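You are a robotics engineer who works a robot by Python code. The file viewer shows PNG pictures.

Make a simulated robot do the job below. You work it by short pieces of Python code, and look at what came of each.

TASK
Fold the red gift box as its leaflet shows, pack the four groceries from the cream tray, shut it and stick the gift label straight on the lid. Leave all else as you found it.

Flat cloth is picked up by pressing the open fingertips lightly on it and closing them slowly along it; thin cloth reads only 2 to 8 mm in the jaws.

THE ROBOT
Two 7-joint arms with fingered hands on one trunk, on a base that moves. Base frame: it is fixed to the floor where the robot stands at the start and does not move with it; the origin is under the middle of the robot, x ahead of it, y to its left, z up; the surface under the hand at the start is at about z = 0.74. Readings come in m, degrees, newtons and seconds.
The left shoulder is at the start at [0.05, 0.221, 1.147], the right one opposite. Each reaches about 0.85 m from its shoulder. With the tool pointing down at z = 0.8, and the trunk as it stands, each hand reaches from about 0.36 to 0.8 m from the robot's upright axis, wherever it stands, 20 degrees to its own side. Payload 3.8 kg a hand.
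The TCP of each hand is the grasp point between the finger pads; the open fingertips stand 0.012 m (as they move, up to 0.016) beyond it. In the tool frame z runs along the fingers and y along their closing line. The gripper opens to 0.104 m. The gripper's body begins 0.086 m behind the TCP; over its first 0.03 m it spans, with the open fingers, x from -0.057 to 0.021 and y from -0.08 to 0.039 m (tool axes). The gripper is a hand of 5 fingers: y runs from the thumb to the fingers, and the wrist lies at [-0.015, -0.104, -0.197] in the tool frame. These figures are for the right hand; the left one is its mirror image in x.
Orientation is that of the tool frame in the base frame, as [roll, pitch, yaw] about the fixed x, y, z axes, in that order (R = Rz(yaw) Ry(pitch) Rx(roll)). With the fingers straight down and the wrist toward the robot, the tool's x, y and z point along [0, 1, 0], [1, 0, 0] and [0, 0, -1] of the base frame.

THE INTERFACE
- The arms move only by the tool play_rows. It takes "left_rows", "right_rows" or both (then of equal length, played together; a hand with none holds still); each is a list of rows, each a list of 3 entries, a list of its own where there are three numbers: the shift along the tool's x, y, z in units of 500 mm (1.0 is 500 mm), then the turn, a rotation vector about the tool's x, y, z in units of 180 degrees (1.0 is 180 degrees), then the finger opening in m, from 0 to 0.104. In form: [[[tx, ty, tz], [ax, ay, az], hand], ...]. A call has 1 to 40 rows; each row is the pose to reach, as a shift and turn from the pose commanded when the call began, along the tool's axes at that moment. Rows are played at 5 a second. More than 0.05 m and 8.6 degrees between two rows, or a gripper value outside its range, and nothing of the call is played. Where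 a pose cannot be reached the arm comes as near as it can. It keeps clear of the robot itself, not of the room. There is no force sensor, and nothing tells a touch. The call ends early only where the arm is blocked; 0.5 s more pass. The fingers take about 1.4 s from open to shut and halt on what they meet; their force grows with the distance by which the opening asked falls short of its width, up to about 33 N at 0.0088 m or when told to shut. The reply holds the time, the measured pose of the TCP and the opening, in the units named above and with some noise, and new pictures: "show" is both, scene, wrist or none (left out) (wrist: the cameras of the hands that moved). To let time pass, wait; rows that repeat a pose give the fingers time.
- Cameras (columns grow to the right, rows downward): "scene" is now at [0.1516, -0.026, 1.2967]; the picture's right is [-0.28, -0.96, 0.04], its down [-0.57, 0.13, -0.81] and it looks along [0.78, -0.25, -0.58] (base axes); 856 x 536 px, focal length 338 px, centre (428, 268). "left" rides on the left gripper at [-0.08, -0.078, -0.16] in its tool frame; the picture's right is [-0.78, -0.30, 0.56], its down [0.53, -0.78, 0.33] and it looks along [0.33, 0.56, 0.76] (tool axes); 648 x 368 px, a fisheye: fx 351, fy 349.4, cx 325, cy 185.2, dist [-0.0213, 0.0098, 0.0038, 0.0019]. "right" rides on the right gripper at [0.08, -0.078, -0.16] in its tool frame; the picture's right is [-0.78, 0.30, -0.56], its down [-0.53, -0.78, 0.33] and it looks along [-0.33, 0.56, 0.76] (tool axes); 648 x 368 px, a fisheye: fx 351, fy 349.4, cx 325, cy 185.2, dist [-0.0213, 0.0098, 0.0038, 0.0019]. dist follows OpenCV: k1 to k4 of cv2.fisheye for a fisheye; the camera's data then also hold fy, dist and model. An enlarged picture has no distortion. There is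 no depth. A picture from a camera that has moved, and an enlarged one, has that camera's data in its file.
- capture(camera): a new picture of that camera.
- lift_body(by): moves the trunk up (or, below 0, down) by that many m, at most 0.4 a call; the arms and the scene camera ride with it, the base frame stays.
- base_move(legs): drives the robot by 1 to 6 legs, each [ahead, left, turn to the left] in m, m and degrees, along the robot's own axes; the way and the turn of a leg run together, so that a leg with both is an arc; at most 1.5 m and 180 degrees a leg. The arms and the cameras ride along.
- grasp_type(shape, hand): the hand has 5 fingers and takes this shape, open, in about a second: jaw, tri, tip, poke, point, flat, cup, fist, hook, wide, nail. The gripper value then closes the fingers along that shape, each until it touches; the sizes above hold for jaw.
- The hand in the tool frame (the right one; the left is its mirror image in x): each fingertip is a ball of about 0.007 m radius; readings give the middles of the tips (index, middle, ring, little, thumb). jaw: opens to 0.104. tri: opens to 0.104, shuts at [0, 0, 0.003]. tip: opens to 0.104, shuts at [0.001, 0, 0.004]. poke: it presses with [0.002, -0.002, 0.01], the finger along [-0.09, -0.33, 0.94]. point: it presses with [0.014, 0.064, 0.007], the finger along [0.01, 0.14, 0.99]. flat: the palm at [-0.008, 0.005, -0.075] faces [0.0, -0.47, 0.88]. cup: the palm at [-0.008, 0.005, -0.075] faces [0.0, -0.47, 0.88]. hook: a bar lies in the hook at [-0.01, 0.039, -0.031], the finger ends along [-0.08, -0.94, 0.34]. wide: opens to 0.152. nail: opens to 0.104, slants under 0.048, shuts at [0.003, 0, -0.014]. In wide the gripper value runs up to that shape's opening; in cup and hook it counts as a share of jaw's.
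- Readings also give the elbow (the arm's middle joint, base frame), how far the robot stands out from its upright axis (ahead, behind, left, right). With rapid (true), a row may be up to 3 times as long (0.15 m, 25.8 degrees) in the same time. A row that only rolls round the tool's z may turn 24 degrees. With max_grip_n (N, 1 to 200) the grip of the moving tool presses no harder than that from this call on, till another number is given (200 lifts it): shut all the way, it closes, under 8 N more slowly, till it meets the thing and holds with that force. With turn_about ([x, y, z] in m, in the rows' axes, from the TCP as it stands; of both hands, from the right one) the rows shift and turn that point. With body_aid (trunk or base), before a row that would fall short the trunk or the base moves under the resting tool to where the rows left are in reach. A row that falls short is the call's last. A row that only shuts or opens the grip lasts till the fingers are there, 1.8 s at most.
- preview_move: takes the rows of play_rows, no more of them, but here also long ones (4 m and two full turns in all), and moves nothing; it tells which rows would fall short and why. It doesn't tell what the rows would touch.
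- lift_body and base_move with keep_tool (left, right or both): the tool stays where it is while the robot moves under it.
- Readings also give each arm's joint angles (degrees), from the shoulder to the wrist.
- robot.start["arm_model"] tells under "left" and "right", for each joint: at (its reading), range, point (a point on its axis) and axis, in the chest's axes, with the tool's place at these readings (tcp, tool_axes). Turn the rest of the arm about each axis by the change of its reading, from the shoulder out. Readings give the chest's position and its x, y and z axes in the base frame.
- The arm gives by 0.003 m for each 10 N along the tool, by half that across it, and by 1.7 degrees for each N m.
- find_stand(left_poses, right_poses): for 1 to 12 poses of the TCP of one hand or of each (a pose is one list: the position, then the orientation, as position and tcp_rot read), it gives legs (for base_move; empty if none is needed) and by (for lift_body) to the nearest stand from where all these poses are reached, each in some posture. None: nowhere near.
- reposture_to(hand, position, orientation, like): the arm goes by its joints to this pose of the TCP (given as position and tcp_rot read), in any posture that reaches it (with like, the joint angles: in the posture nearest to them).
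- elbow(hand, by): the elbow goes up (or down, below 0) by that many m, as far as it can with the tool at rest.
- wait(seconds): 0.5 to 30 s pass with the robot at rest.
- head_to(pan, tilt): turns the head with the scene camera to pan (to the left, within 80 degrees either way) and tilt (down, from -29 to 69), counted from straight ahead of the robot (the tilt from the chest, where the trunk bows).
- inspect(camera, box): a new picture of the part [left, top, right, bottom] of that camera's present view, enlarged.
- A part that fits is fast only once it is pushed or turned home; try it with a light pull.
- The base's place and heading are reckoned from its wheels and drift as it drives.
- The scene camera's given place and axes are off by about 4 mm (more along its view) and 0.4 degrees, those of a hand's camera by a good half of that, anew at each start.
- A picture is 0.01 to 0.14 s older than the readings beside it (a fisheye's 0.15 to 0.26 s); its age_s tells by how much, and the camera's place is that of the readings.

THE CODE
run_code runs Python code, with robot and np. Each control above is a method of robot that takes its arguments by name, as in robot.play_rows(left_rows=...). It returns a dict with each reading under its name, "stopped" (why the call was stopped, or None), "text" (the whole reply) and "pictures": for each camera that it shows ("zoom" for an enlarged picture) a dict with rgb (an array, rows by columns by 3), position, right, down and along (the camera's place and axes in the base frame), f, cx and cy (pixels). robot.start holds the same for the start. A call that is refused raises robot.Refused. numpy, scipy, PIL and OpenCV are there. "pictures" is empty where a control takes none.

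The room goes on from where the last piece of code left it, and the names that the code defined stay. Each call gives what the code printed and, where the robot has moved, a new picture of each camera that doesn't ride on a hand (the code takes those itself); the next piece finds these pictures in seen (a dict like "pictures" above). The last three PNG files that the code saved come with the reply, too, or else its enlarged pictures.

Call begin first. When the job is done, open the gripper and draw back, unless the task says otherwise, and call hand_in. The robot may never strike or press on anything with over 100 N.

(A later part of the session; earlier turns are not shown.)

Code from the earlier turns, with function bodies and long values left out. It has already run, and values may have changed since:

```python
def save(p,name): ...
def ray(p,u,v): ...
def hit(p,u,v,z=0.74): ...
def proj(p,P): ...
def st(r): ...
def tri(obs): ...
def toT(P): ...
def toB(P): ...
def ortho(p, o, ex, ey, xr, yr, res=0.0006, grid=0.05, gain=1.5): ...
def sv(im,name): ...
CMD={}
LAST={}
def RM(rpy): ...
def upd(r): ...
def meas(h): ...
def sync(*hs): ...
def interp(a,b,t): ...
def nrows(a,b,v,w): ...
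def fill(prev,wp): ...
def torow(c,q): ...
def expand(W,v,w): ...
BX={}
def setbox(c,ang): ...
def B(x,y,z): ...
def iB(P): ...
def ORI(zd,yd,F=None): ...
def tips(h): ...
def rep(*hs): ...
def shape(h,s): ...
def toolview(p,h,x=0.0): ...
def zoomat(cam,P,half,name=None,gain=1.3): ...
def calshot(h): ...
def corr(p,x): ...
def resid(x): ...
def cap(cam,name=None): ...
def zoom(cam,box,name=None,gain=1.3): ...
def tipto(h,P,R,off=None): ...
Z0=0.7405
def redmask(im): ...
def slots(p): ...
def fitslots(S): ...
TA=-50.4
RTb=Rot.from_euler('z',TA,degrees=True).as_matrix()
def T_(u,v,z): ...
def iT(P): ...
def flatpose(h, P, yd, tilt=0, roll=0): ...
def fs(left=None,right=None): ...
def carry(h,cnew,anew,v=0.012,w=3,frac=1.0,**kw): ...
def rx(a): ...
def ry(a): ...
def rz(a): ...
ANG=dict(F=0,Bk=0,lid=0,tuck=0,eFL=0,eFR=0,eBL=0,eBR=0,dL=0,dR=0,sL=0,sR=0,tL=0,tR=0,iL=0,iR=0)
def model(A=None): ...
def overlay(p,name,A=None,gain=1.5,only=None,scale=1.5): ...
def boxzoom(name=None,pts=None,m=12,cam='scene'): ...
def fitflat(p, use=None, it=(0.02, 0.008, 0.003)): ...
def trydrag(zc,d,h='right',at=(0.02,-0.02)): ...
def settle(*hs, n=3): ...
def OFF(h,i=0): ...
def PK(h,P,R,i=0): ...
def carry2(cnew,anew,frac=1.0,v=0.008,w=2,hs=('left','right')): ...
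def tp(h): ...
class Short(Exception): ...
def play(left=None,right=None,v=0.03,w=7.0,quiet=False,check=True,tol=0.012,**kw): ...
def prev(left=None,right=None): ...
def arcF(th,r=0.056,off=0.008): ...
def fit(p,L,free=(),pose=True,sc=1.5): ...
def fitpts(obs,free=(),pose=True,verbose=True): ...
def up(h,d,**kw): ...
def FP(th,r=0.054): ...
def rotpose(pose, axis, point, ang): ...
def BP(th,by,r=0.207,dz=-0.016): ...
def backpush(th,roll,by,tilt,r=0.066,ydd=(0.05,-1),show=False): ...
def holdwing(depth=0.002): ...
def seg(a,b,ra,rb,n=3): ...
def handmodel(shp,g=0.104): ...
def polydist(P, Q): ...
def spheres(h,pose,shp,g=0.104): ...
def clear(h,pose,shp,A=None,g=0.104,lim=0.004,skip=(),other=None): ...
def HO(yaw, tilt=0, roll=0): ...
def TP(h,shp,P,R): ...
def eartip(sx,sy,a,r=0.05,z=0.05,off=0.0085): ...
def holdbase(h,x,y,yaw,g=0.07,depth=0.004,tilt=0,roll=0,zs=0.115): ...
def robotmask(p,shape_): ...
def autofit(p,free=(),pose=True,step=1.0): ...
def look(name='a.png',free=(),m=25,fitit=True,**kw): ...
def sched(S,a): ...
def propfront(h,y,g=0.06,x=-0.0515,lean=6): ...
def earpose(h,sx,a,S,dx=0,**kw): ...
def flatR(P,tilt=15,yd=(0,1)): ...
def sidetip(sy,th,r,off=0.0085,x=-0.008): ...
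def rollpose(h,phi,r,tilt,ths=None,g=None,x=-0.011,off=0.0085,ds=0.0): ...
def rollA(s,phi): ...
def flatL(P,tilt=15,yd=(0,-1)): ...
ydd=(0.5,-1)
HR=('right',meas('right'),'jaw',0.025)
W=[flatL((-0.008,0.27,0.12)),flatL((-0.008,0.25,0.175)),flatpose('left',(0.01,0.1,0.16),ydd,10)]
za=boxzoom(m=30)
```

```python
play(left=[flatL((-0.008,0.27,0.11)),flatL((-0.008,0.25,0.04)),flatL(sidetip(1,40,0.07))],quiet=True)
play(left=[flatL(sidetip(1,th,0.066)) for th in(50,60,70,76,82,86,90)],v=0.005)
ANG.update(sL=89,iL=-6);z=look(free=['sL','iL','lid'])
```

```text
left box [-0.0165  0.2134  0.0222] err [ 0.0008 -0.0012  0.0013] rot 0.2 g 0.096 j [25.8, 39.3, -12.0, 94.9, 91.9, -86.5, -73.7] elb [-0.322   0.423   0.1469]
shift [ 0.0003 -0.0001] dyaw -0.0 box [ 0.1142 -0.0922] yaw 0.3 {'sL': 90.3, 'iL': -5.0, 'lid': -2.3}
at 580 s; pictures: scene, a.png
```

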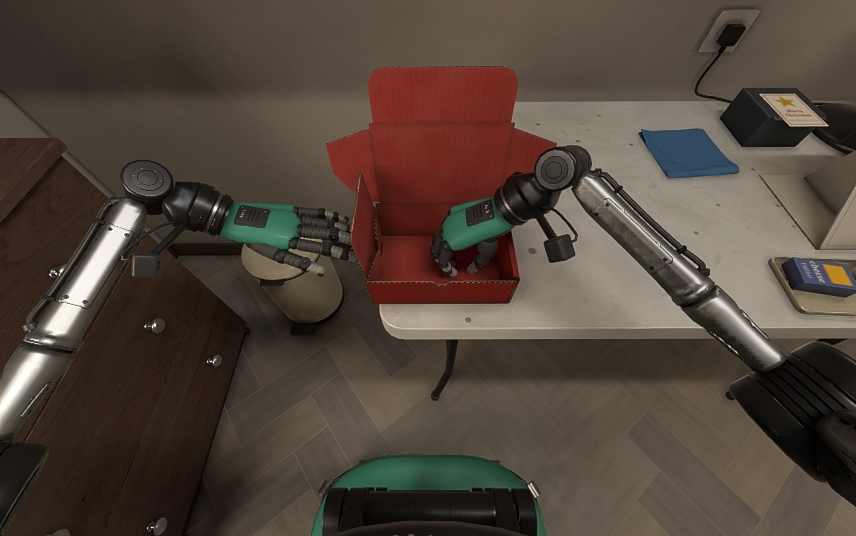

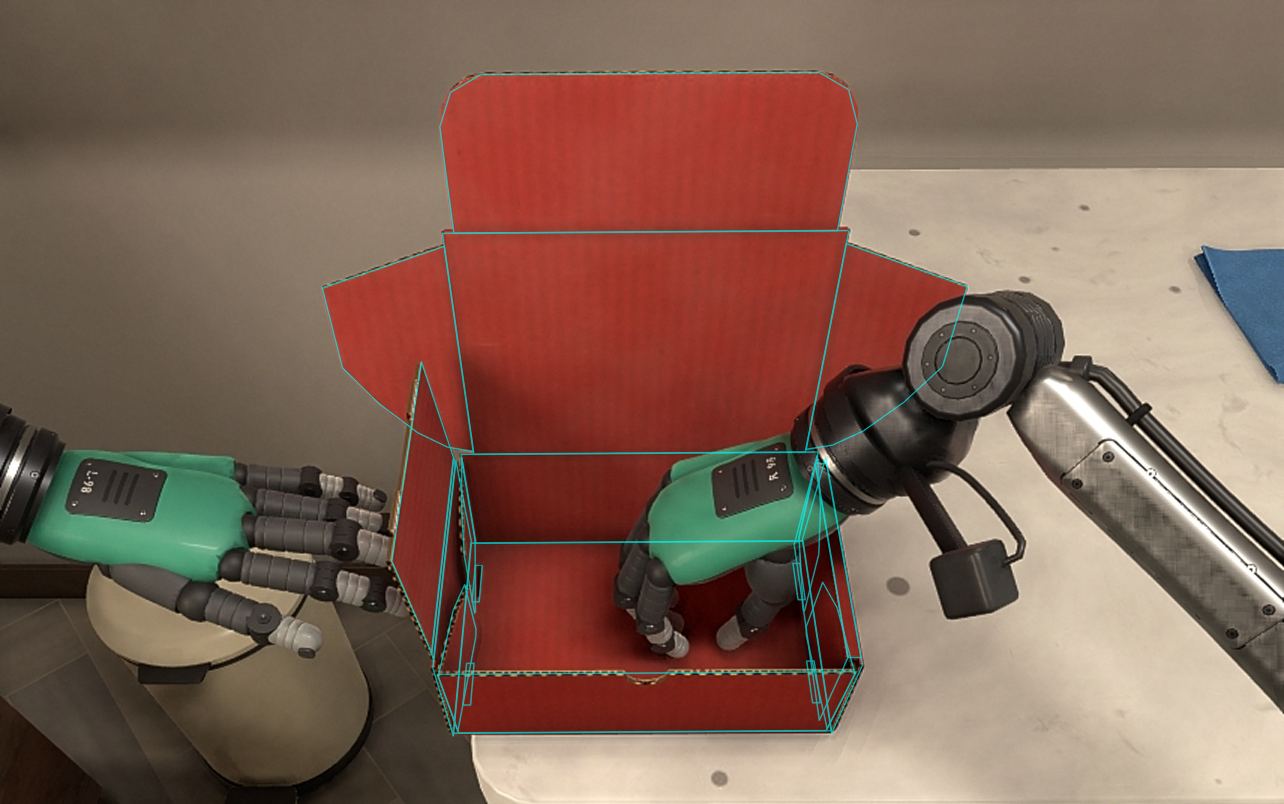

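```python
upd(robot.wait(seconds=20))
play(left=[flatL(sidetip(1,th,0.066)) for th in(80,65,50)]+[flatL((-0.008,0.23,0.06)),flatL((-0.008,0.25,0.12),10)],v=0.015,quiet=True);shape('left','jaw')
up('right',0.024,v=0.006,tol=0.02)
ANG.update(sL=66,iL=-5);z=look(free=['sL','iL'],step=1.5)
play(right=[(B(-0.012,-0.047,0.028),HO(90),0.025)],quiet=True);settle('right',n=2)
play(right=[(B(-0.012,-0.047,0.004),HO(90))],v=0.006,tol=0.02)
z=look(free=['sL','iL'])
RO=[(90,0.058,20,None,0.06),(110,0.058,20,None,0.06),(130,0.058,20,None,0.06),(150,0.057,20,None,0.06),(165,0.056,20,None,0.06),(180,0.055,20,None,0.06)]
q0=(B(-0.011,0.245,0.105),HO(-90,20),0.06)
print(clear('left',q0,'jaw',g=0.06),prev(left=[q0]+[rollpose('left',*a) for a in RO]))
```

```text
shift [ 0.0002 -0.    ] dyaw -0.0 box [ 0.1144 -0.0922] yaw 0.3 {'sL': 59.1, 'iL': -3.4}
right box [-0.0136 -0.0468  0.0137] err [-0.0016  0.0002  0.0097] rot 0.4 g 0.0264 j [43.4, 31.9, -40.2, 99.0, 73.2, -79.0, -50.3] elb [-0.2582 -0.3429  0.1545]
shift [-0.0002  0.0001] dyaw 0.0 box [ 0.1142 -0.0921] yaw 0.3 {'sL': 59.0, 'iL': -3.1}
['idx-iL 3', 'mid-iL 3'] every row is in reach
at 613 s; pictures: scene, a.png
```

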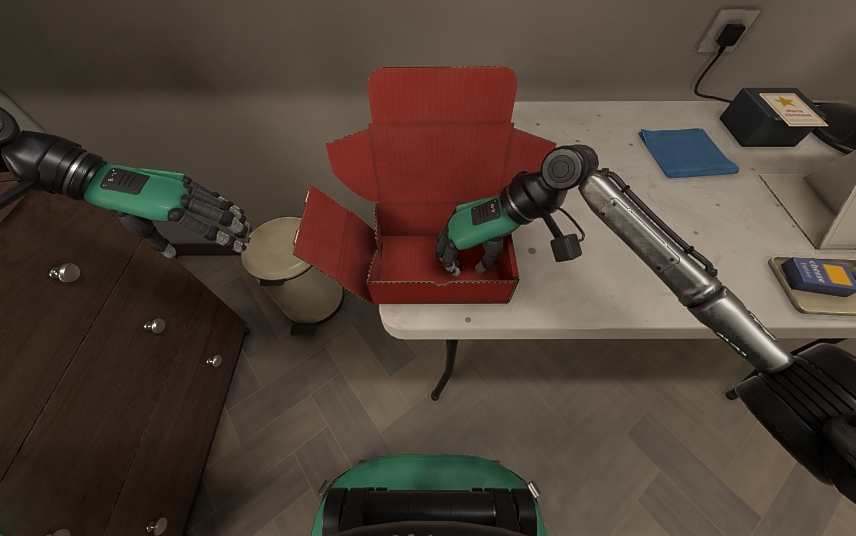

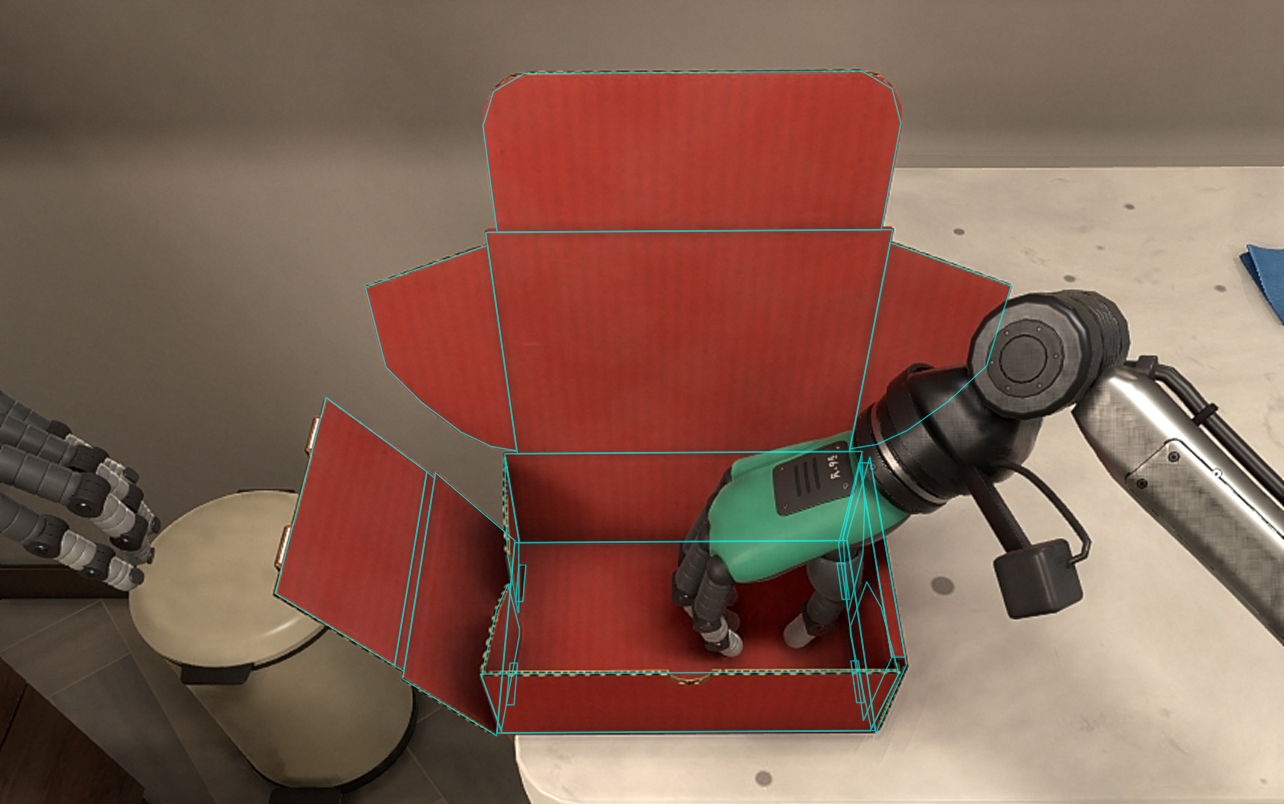

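```python
play(left=[(B(-0.011,0.26,0.09),HO(-90,20),0.06)],quiet=True);settle('left',n=2);tp('left')
play(left=[(B(-0.011,0.22,0.095),HO(-90,20),0.06),(B(-0.011,0.18,0.112),HO(-90,20),0.06)]+[rollpose('left',*a) for a in RO],v=0.008);tp('left')
ANG.update(rollA('L',180));z=look(free=['lid']);overlay(cap('left'),'b.png')
```

```text
left [[-0.0146, 0.222, 0.0977], [0.0013, 0.221, 0.0989], [0.0182, 0.2208, 0.1032], [0.0345, 0.2243, 0.1142], [-0.0085, 0.2927, 0.0746]]
left box [-0.0121  0.0859  0.0809] err [-0.0011  0.0013  0.0001] rot 0.2 g 0.0599 j [34.4, 30.7, -22.1, 102.1, 87.6, -80.4, -57.6] elb [-0.2883  0.3801  0.1351]
left [[-0.0176, 0.0503, 0.09], [-0.0018, 0.0496, 0.09], [0.015, 0.0495, 0.0943], [0.0312, 0.053, 0.1054], [-0.0116, 0.1213, 0.0655]]
shift [-0.0002 -0.    ] dyaw -0.0 box [ 0.114  -0.0921] yaw 0.3 {'lid': -2.2}
at 623 s; pictures: scene, a.png, b.png
```

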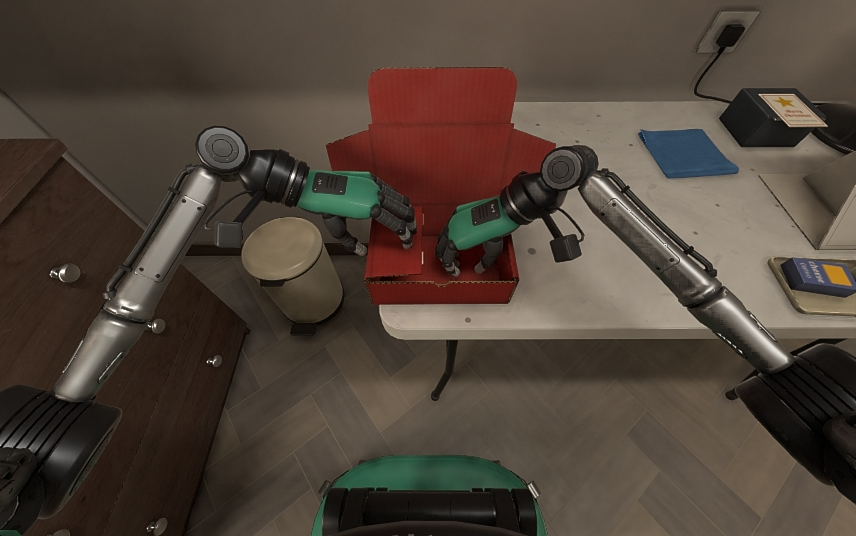

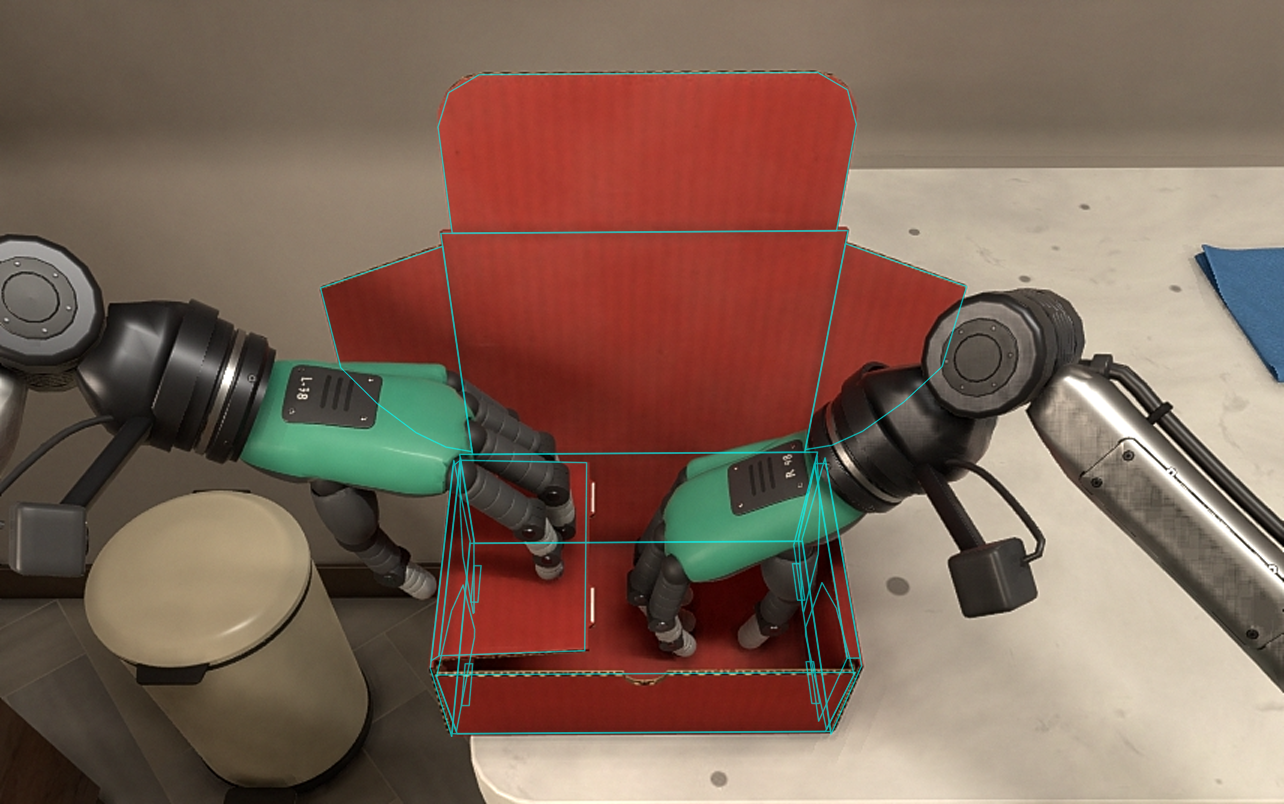

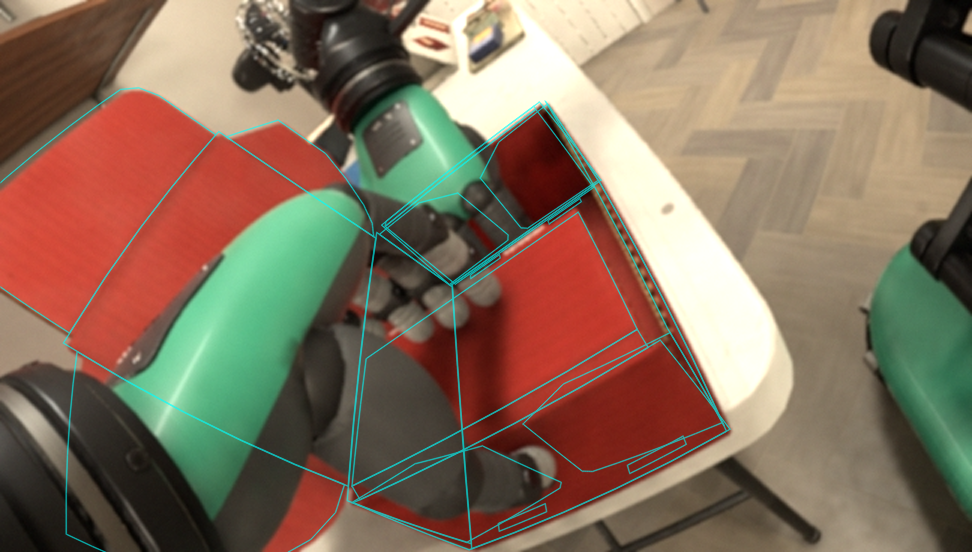

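```python
RO=[(195,0.055,18,0.1185,None),(210,0.055,15,0.118,None),(225,0.055,12,0.118,None),(238,0.055,8,0.118,None),(250,0.055,5,0.118,None)]
play(left=[rollpose('left',*a) for a in RO],v=0.004,w=2);tp('left')
zoomat('right',B(-0.01,0.09,0.03),90,'a.png',gain=1.6)
play(left=[rollpose('left',257,0.055,3,0.118),rollpose('left',263,0.055,2,0.1175)],v=0.002,w=1)
play(left=[(B(-0.011,0.1045,0.027),HO(-90,1),0.012),(None,None,0.0),(None,None,0.0)],v=0.002,w=1);upd(robot.wait(seconds=1.5));tp('left');print(LAST['left_grip_width'])
ANG.update(rollA('L',270));z=boxzoom(pts=[(0.08,0.15,0),(-0.08,0.15,0),(0.08,-0.02,0.12),(-0.08,-0.02,0)]);overlay(z,'b.png');zoomat('right',B(-0.02,0.1,0.02),70,'c.png',gain=1.8)
```

```text
left box [-0.0117  0.0976  0.033 ] err [-0.0007  0.0008  0.0021] rot 0.4 g 0.0307 j [37.9, 31.7, -30.5, 101.2, 75.5, -82.4, -53.3] elb [-0.2713  0.3823  0.1427]
left [[-0.0173, 0.0765, 0.0321], [-0.0004, 0.0746, 0.0321], [0.0149, 0.074, 0.0341], [0.0313, 0.0766, 0.0467], [-0.0125, 0.1143, 0.0293]]
left box [-0.0122  0.1072  0.0252] err [-0.0012  0.005  -0.0015] rot 0.2 g 0.0183 j [38.5, 32.3, -31.7, 101.2, 73.7, -83.2, -52.6] elb [-0.2709  0.3829  0.1475]
left box [-0.0123  0.1075  0.0276] err [-0.0013  0.003   0.0006] rot 0.1 g 0.0111 j [39.0, 32.4, -32.1, 101.5, 73.0, -83.7, -51.8] elb [-0.2679  0.3811  0.1465]
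left [[-0.017, 0.0964, 0.0243], [-0.0005, 0.0958, 0.0254], [0.0141, 0.0953, 0.0279], [0.0311, 0.0959, 0.0404], [-0.0126, 0.1146, 0.0264]]
0.0108
at 631 s; pictures: scene, a.png, b.png, c.png
```

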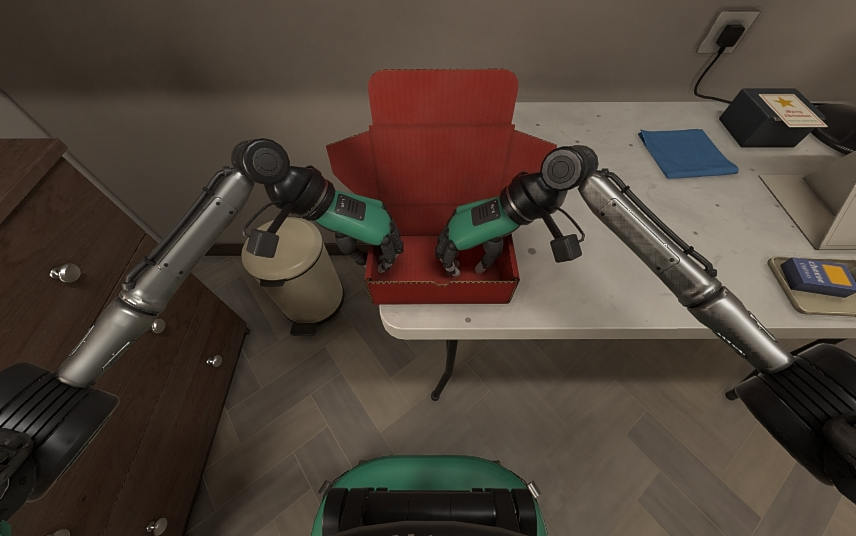

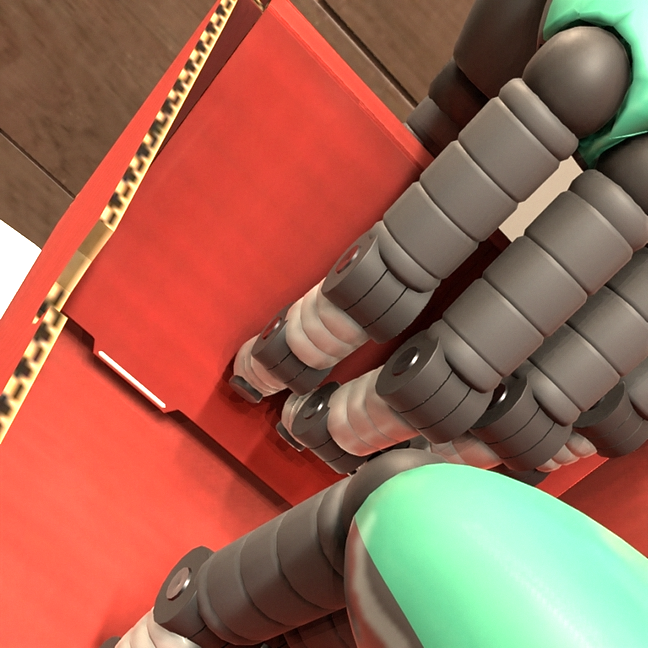

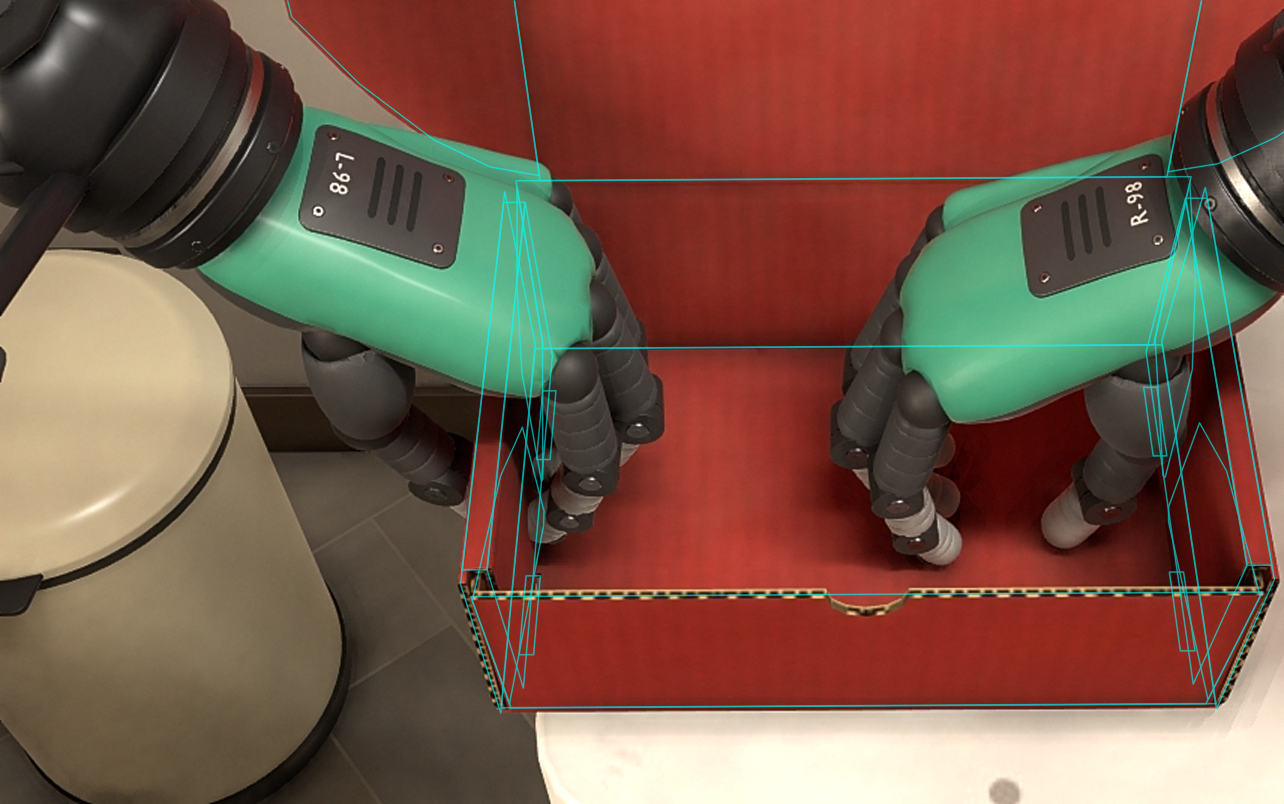

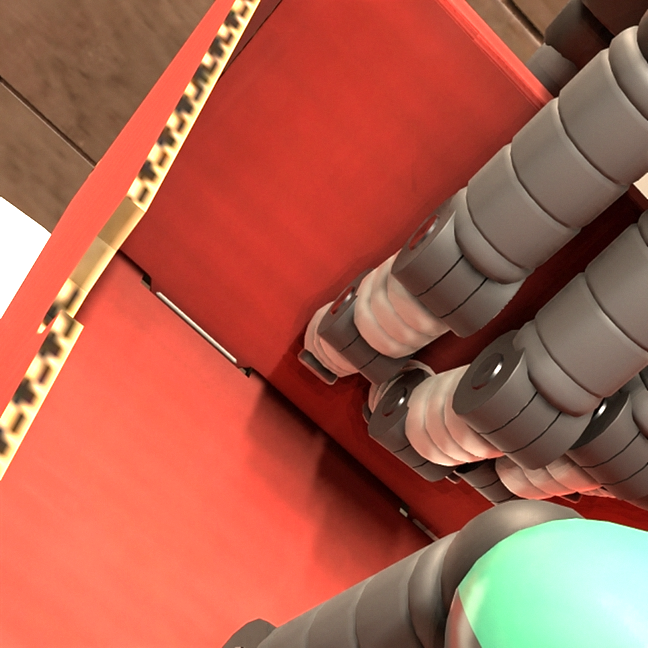

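```python
play(left=[(None,None,0.04)],quiet=True);upd(robot.wait(seconds=1))
play(left=[(B(-0.011,0.107,0.11),HO(-90,0)),(B(-0.02,0.2,0.13),HO(-90,0))],v=0.012,quiet=True)
ANG.update(sL=89.5,tL=90,iL=90)
z=look(free=['lid']);zoomat('right',B(-0.0,0.1,0.02),80,'c.png',gain=1.3)
```

```text
shift [ 0.0001 -0.    ] dyaw 0.0 box [ 0.1141 -0.0922] yaw 0.3 {'lid': -0.8}
at 637 s; pictures: scene, a.png, c.png
```

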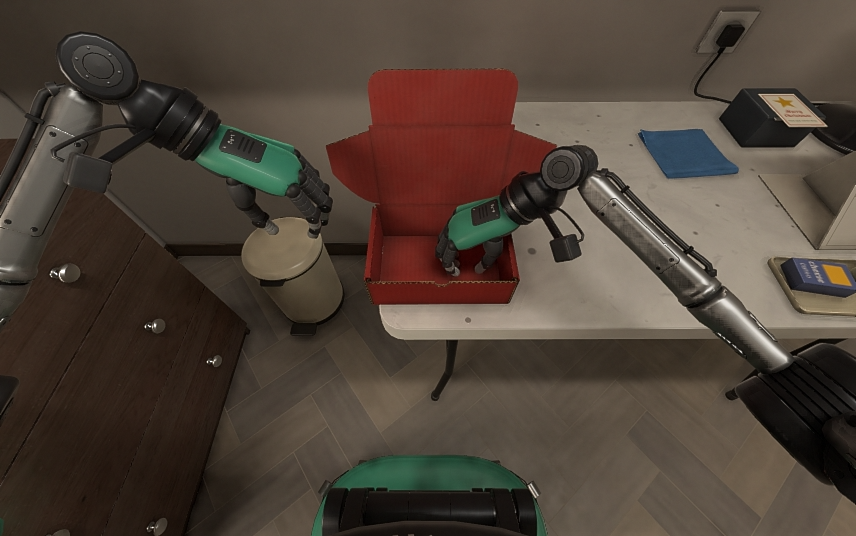

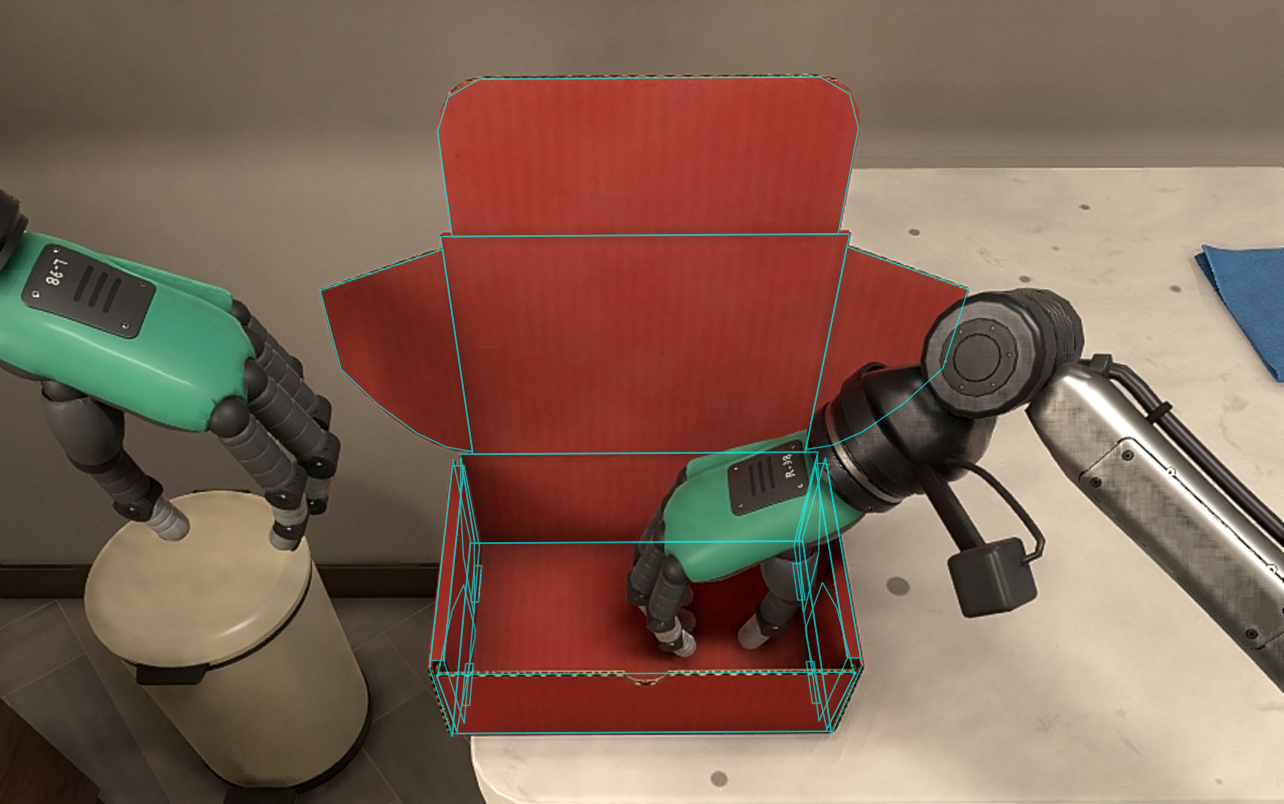

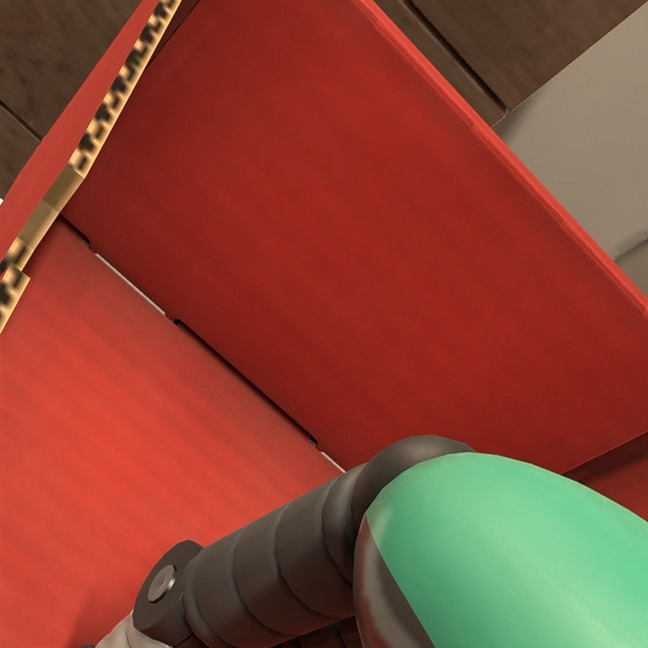

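```python
up('right',0.024,v=0.006,tol=0.02)
play(right=[(B(-0.012,-0.047,0.11),HO(90)),(B(-0.005,-0.105,0.11),HO(90),0.04)],quiet=True)
z=look(free=['lid']);settle('right',n=2)
play(right=[(B(-0.005,-0.1055,0.04),HO(90),0.04)],v=0.015)
play(right=[(None,None,0.0)],max_grip_n=15);upd(robot.wait(seconds=1));tp('right')
play(right=[(B(-0.005,-0.1055,0.06),HO(90))],v=0.005,max_grip_n=15)
z=boxzoom(m=40);overlay(z,'b.png')
```

```text
shift [-0.0006 -0.0001] dyaw -0.0 box [ 0.1135 -0.0923] yaw 0.3 {'lid': -1.2}
right box [-0.0051 -0.1048  0.0413] err [-0.0001  0.0007  0.0013] rot 0.2 g 0.0381 j [42.9, 38.0, -33.8, 100.4, 79.5, -83.7, -54.1] elb [-0.2686 -0.3694  0.1729]
right box [-0.0052 -0.1046  0.0414] err [-0.0002  0.0009  0.0014] rot 0.4 g 0.006 j [42.9, 38.0, -33.9, 100.3, 79.5, -83.7, -54.1] elb [-0.2686 -0.3694  0.1729]
right [[-0.0125, -0.0951, 0.0376], [0.0056, -0.0959, 0.0371], [0.0217, -0.0972, 0.0407], [0.0379, -0.0992, 0.0531], [-0.007, -0.1148, 0.0379]]
right box [-0.0058 -0.1057  0.0613] err [-0.0008 -0.0002  0.0013] rot 0.1 g 0.0035 j [44.3, 38.4, -33.1, 101.7, 80.5, -85.5, -52.3] elb [-0.2638 -0.3706  0.1768]
at 647 s; pictures: scene, a.png, b.png
```

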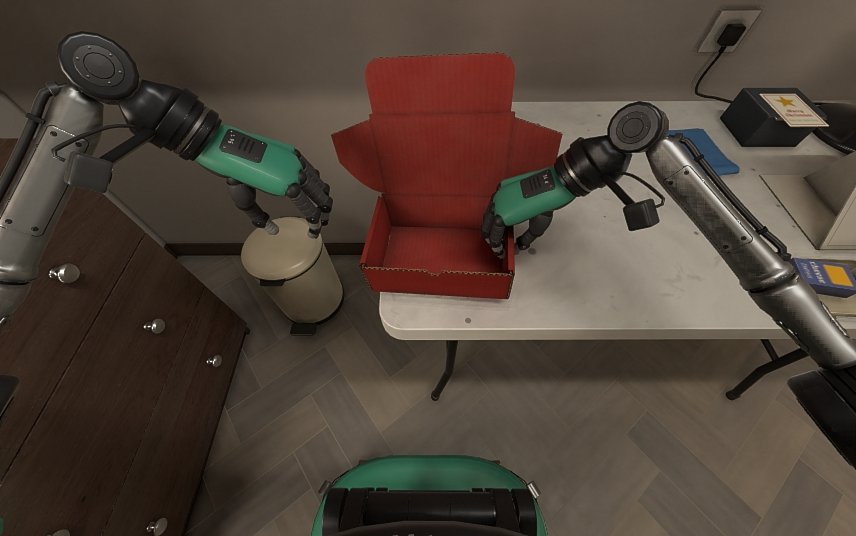

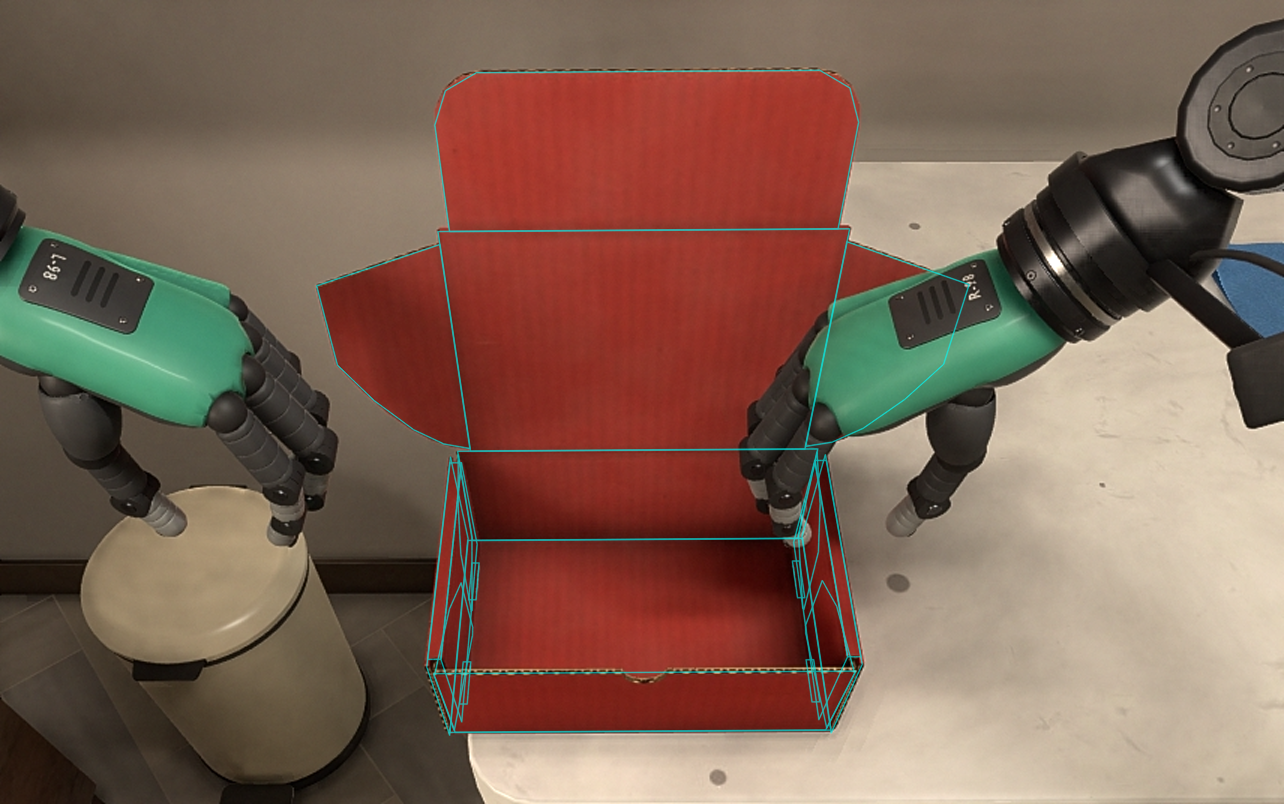

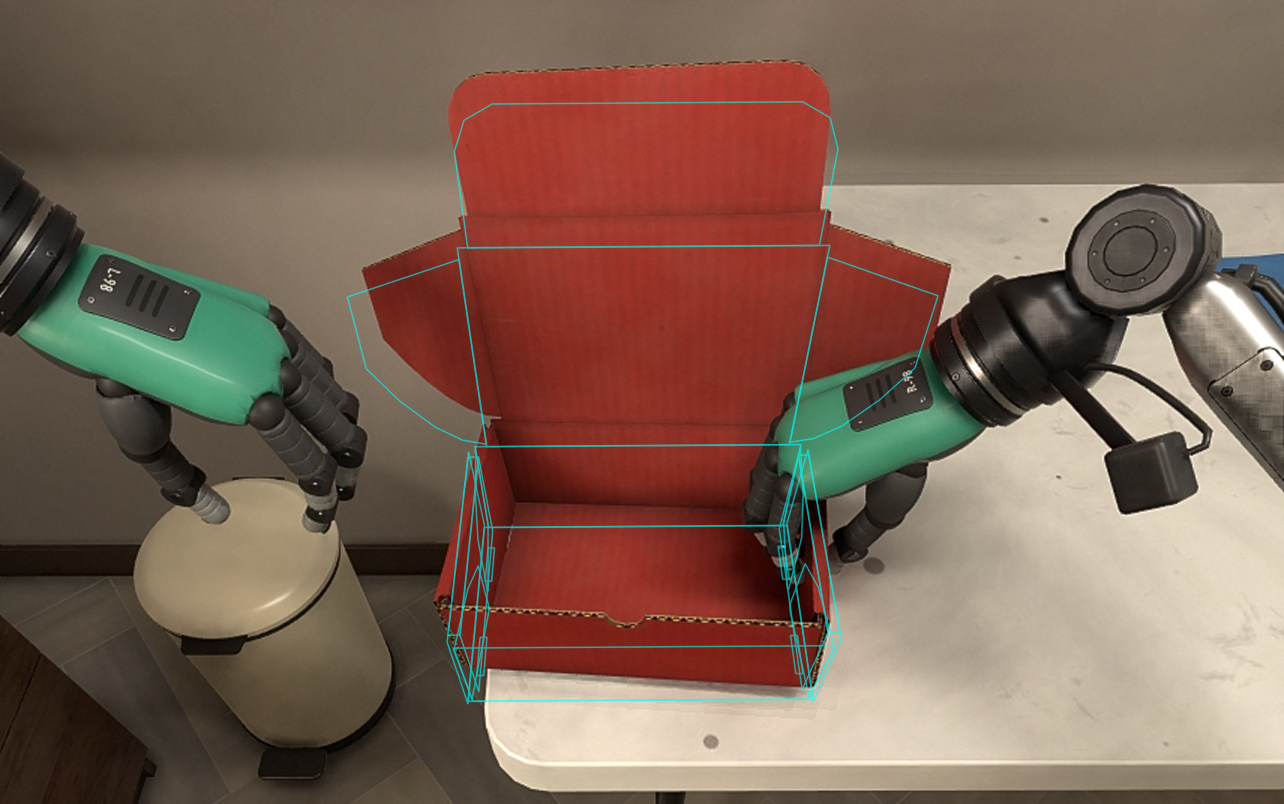

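```python
p,R,g=CMD['right']
play(right=[(p+RTb@np.array([0.02,-0.06,0.008]),R)],v=0.01,max_grip_n=15)
r=upd(robot.base_move(legs=[[0.0,-0.27,0]]));sync();print(iT([*LAST['robot x, y, heading'][:2],Z0]),LAST['robot x, y, heading'],r['stopped'])
p,R,g=CMD['right'];print(iT(p))
R2=rz(TA+4)@BX['R'].T@HO(90)
play(right=[(T_(0.145,-0.525,0.06),R2),(T_(0.145,-0.525,0.041),R2)],v=0.005,max_grip_n=15)
setbox(T_(0.155,-0.42,0),TA-2);z=boxzoom(m=40);overlay(z,'a.png')
```

```text
right box [ 0.0154 -0.1663  0.0686] err [ 0.0007 -0.0007  0.0006] rot 0.1 g 0.0035 j [45.6, 42.3, -29.0, 95.6, 85.4, -88.9, -59.9] elb [-0.2673 -0.388   0.1919]
[-0.367  -0.3448  0.    ] [0.285, 0.3572, -50.4] None
[ 0.1261 -0.5305  0.0686]
right box [ 0.0292 -0.4317  0.0398] err [-0.      0.0011 -0.0012] rot 0.4 g 0.0024 j [48.2, 38.1, -32.3, 87.6, 83.6, -89.0, -67.0] elb [-0.2549 -0.6418  0.1851]
at 653 s; pictures: scene, a.png
```

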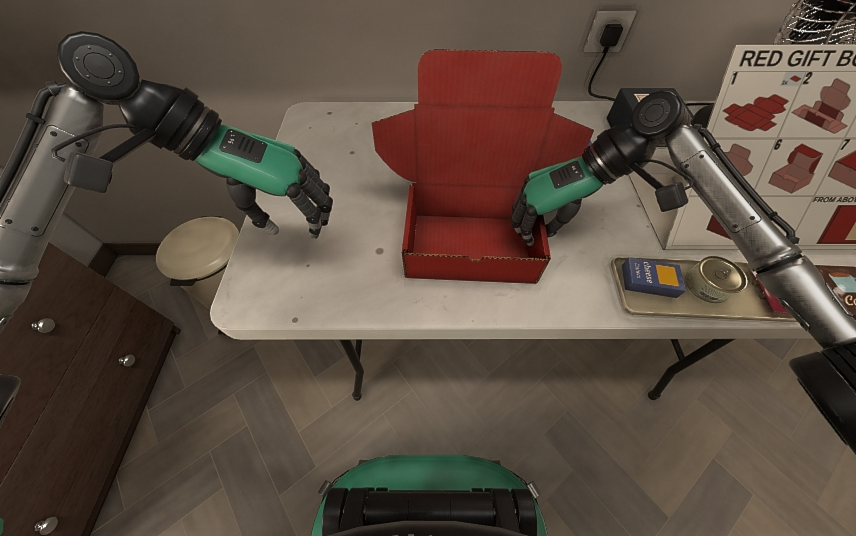

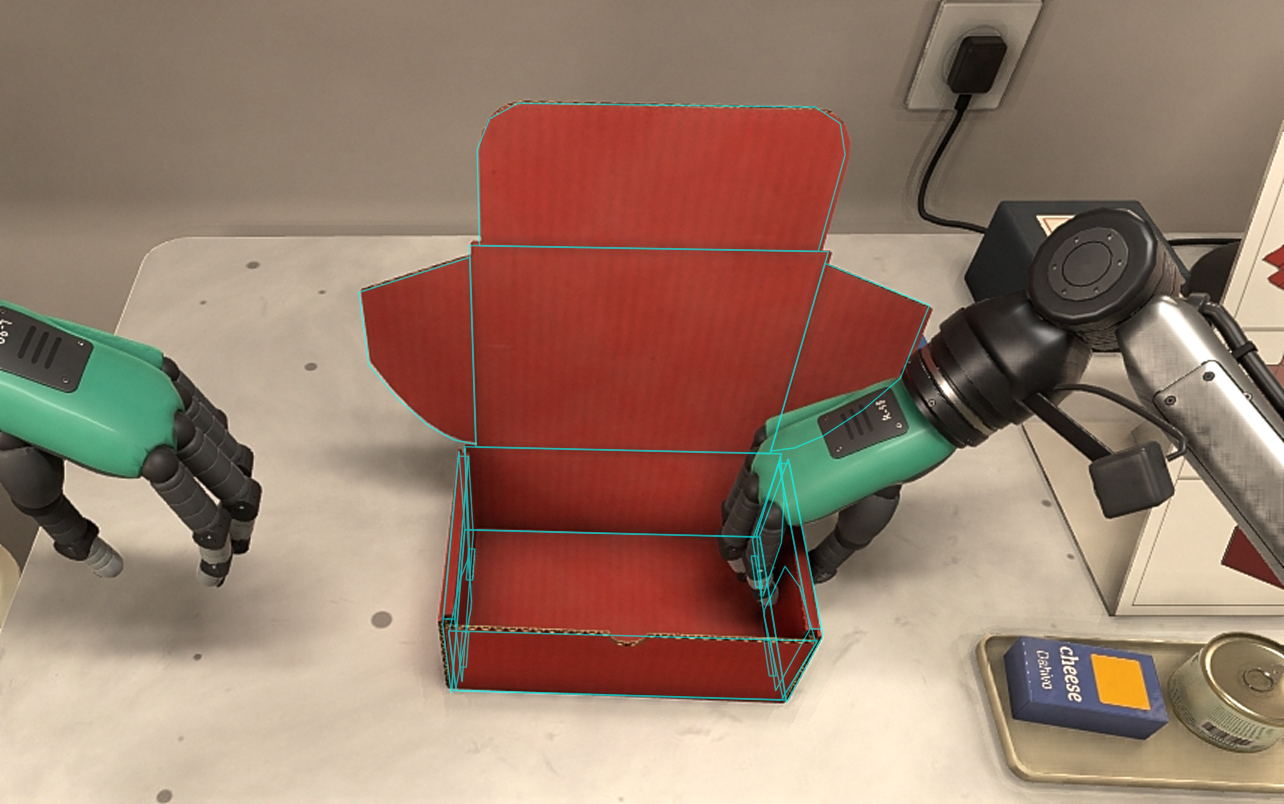

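```python
play(right=[(None,None,0.04)],quiet=True,max_grip_n=200);upd(robot.wait(seconds=0.8));up('right',0.09,v=0.015)
def TO(yaw,tilt=0,roll=0): return RTb@BX['R'].T@HO(yaw,tilt,roll)
play(right=[(T_(0.06,-0.56,0.17),TO(60))],left=[(T_(0.08,-0.1,0.17),TO(-60))],quiet=True)
z=look(free=['lid','F'])
r=upd(robot.head_to(pan=-25,tilt=46))
G1=zoomat('scene',T_(0.07,-0.85,0.01),75,'b.png')
```

```text
shift [0.0008 0.0003] dyaw -1.1 box [ 0.1558 -0.4197] yaw -3.1 {'lid': -0.6, 'F': 87.7}
at 660 s; pictures: scene, a.png, b.png
```

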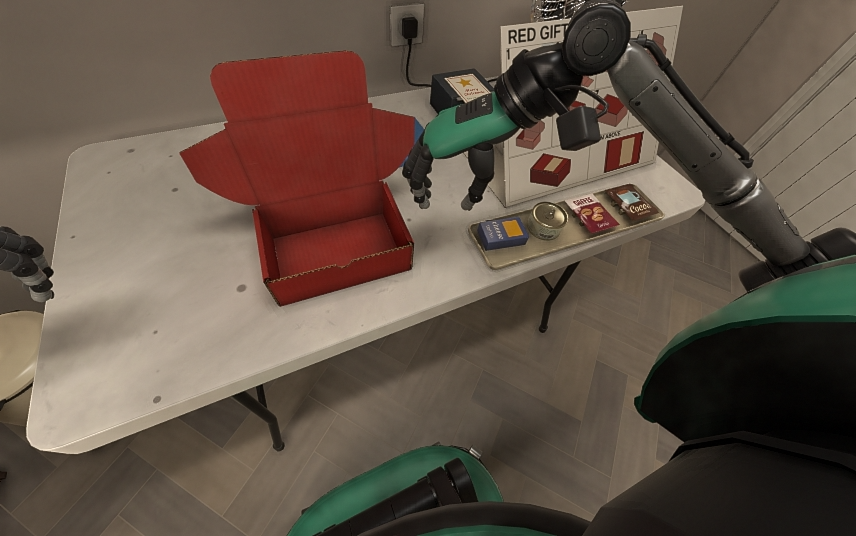

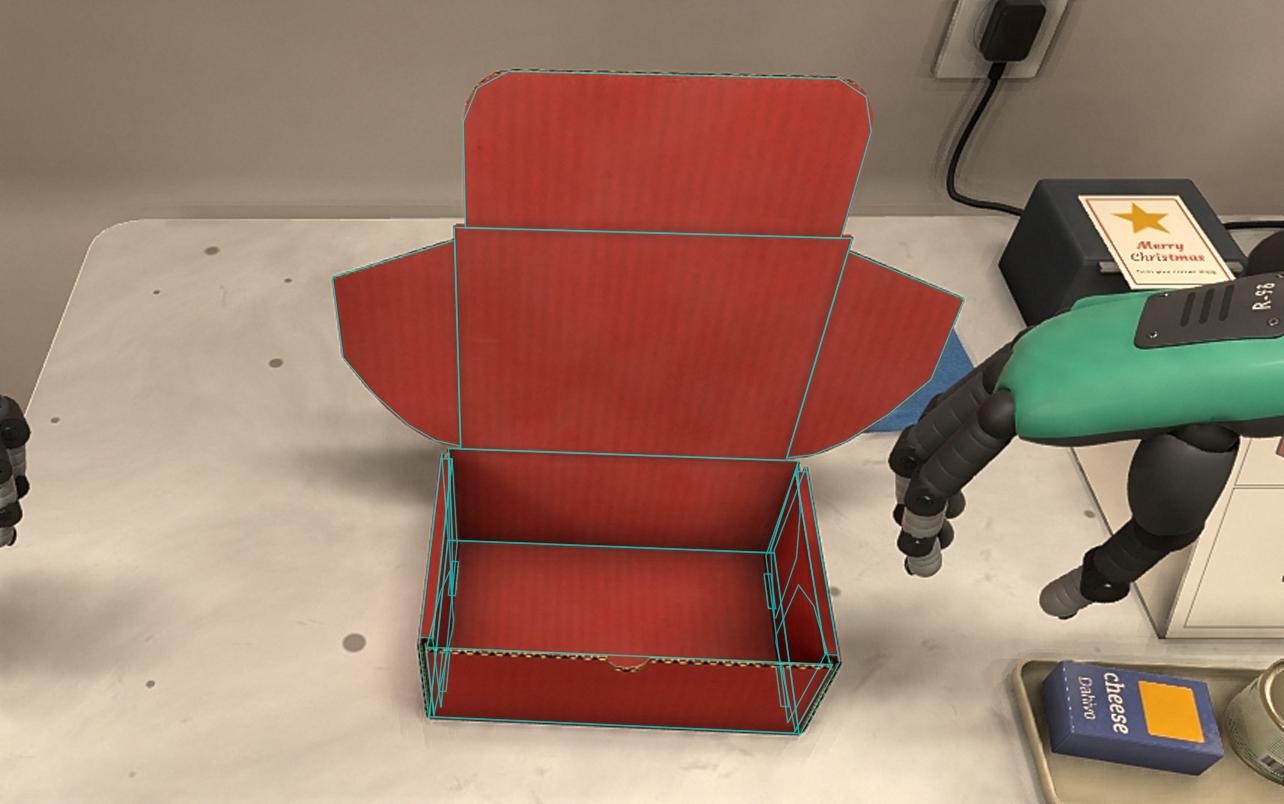

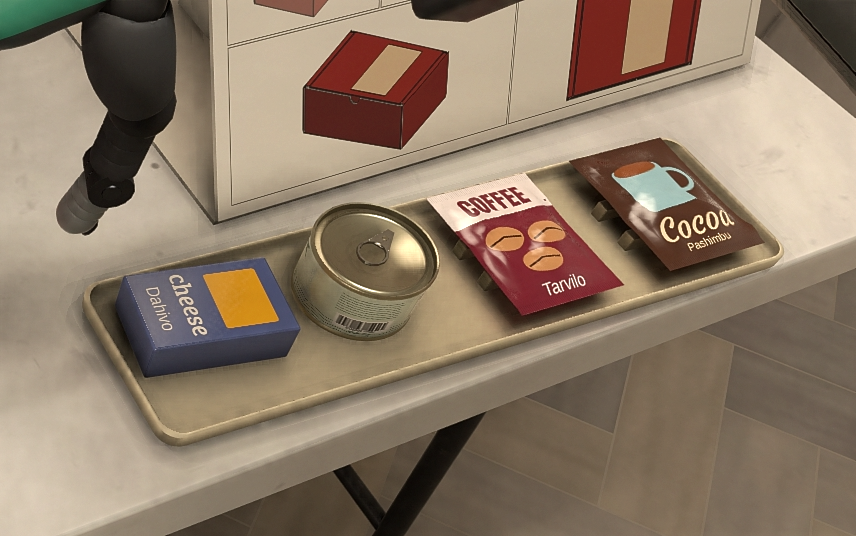

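```python
play(right=[(T_(0.04,-0.72,0.2),TO(30))],left=[(T_(0.05,-0.03,0.2),TO(-45))],quiet=True)
r=upd(robot.base_move(legs=[[0.0,-0.33,0]]));sync();print(iT([*LAST['robot x, y, heading'][:2],Z0]),LAST['robot x, y, heading'],r['stopped'])
r=upd(robot.head_to(pan=-10,tilt=48))
G2=zoomat('scene',T_(0.07,-0.85,0.01),85,'a.png')
```

```text
[-0.368  -0.6806  0.    ] [0.0256, 0.1439, -50.7] None
at 667 s; pictures: scene, a.png
```

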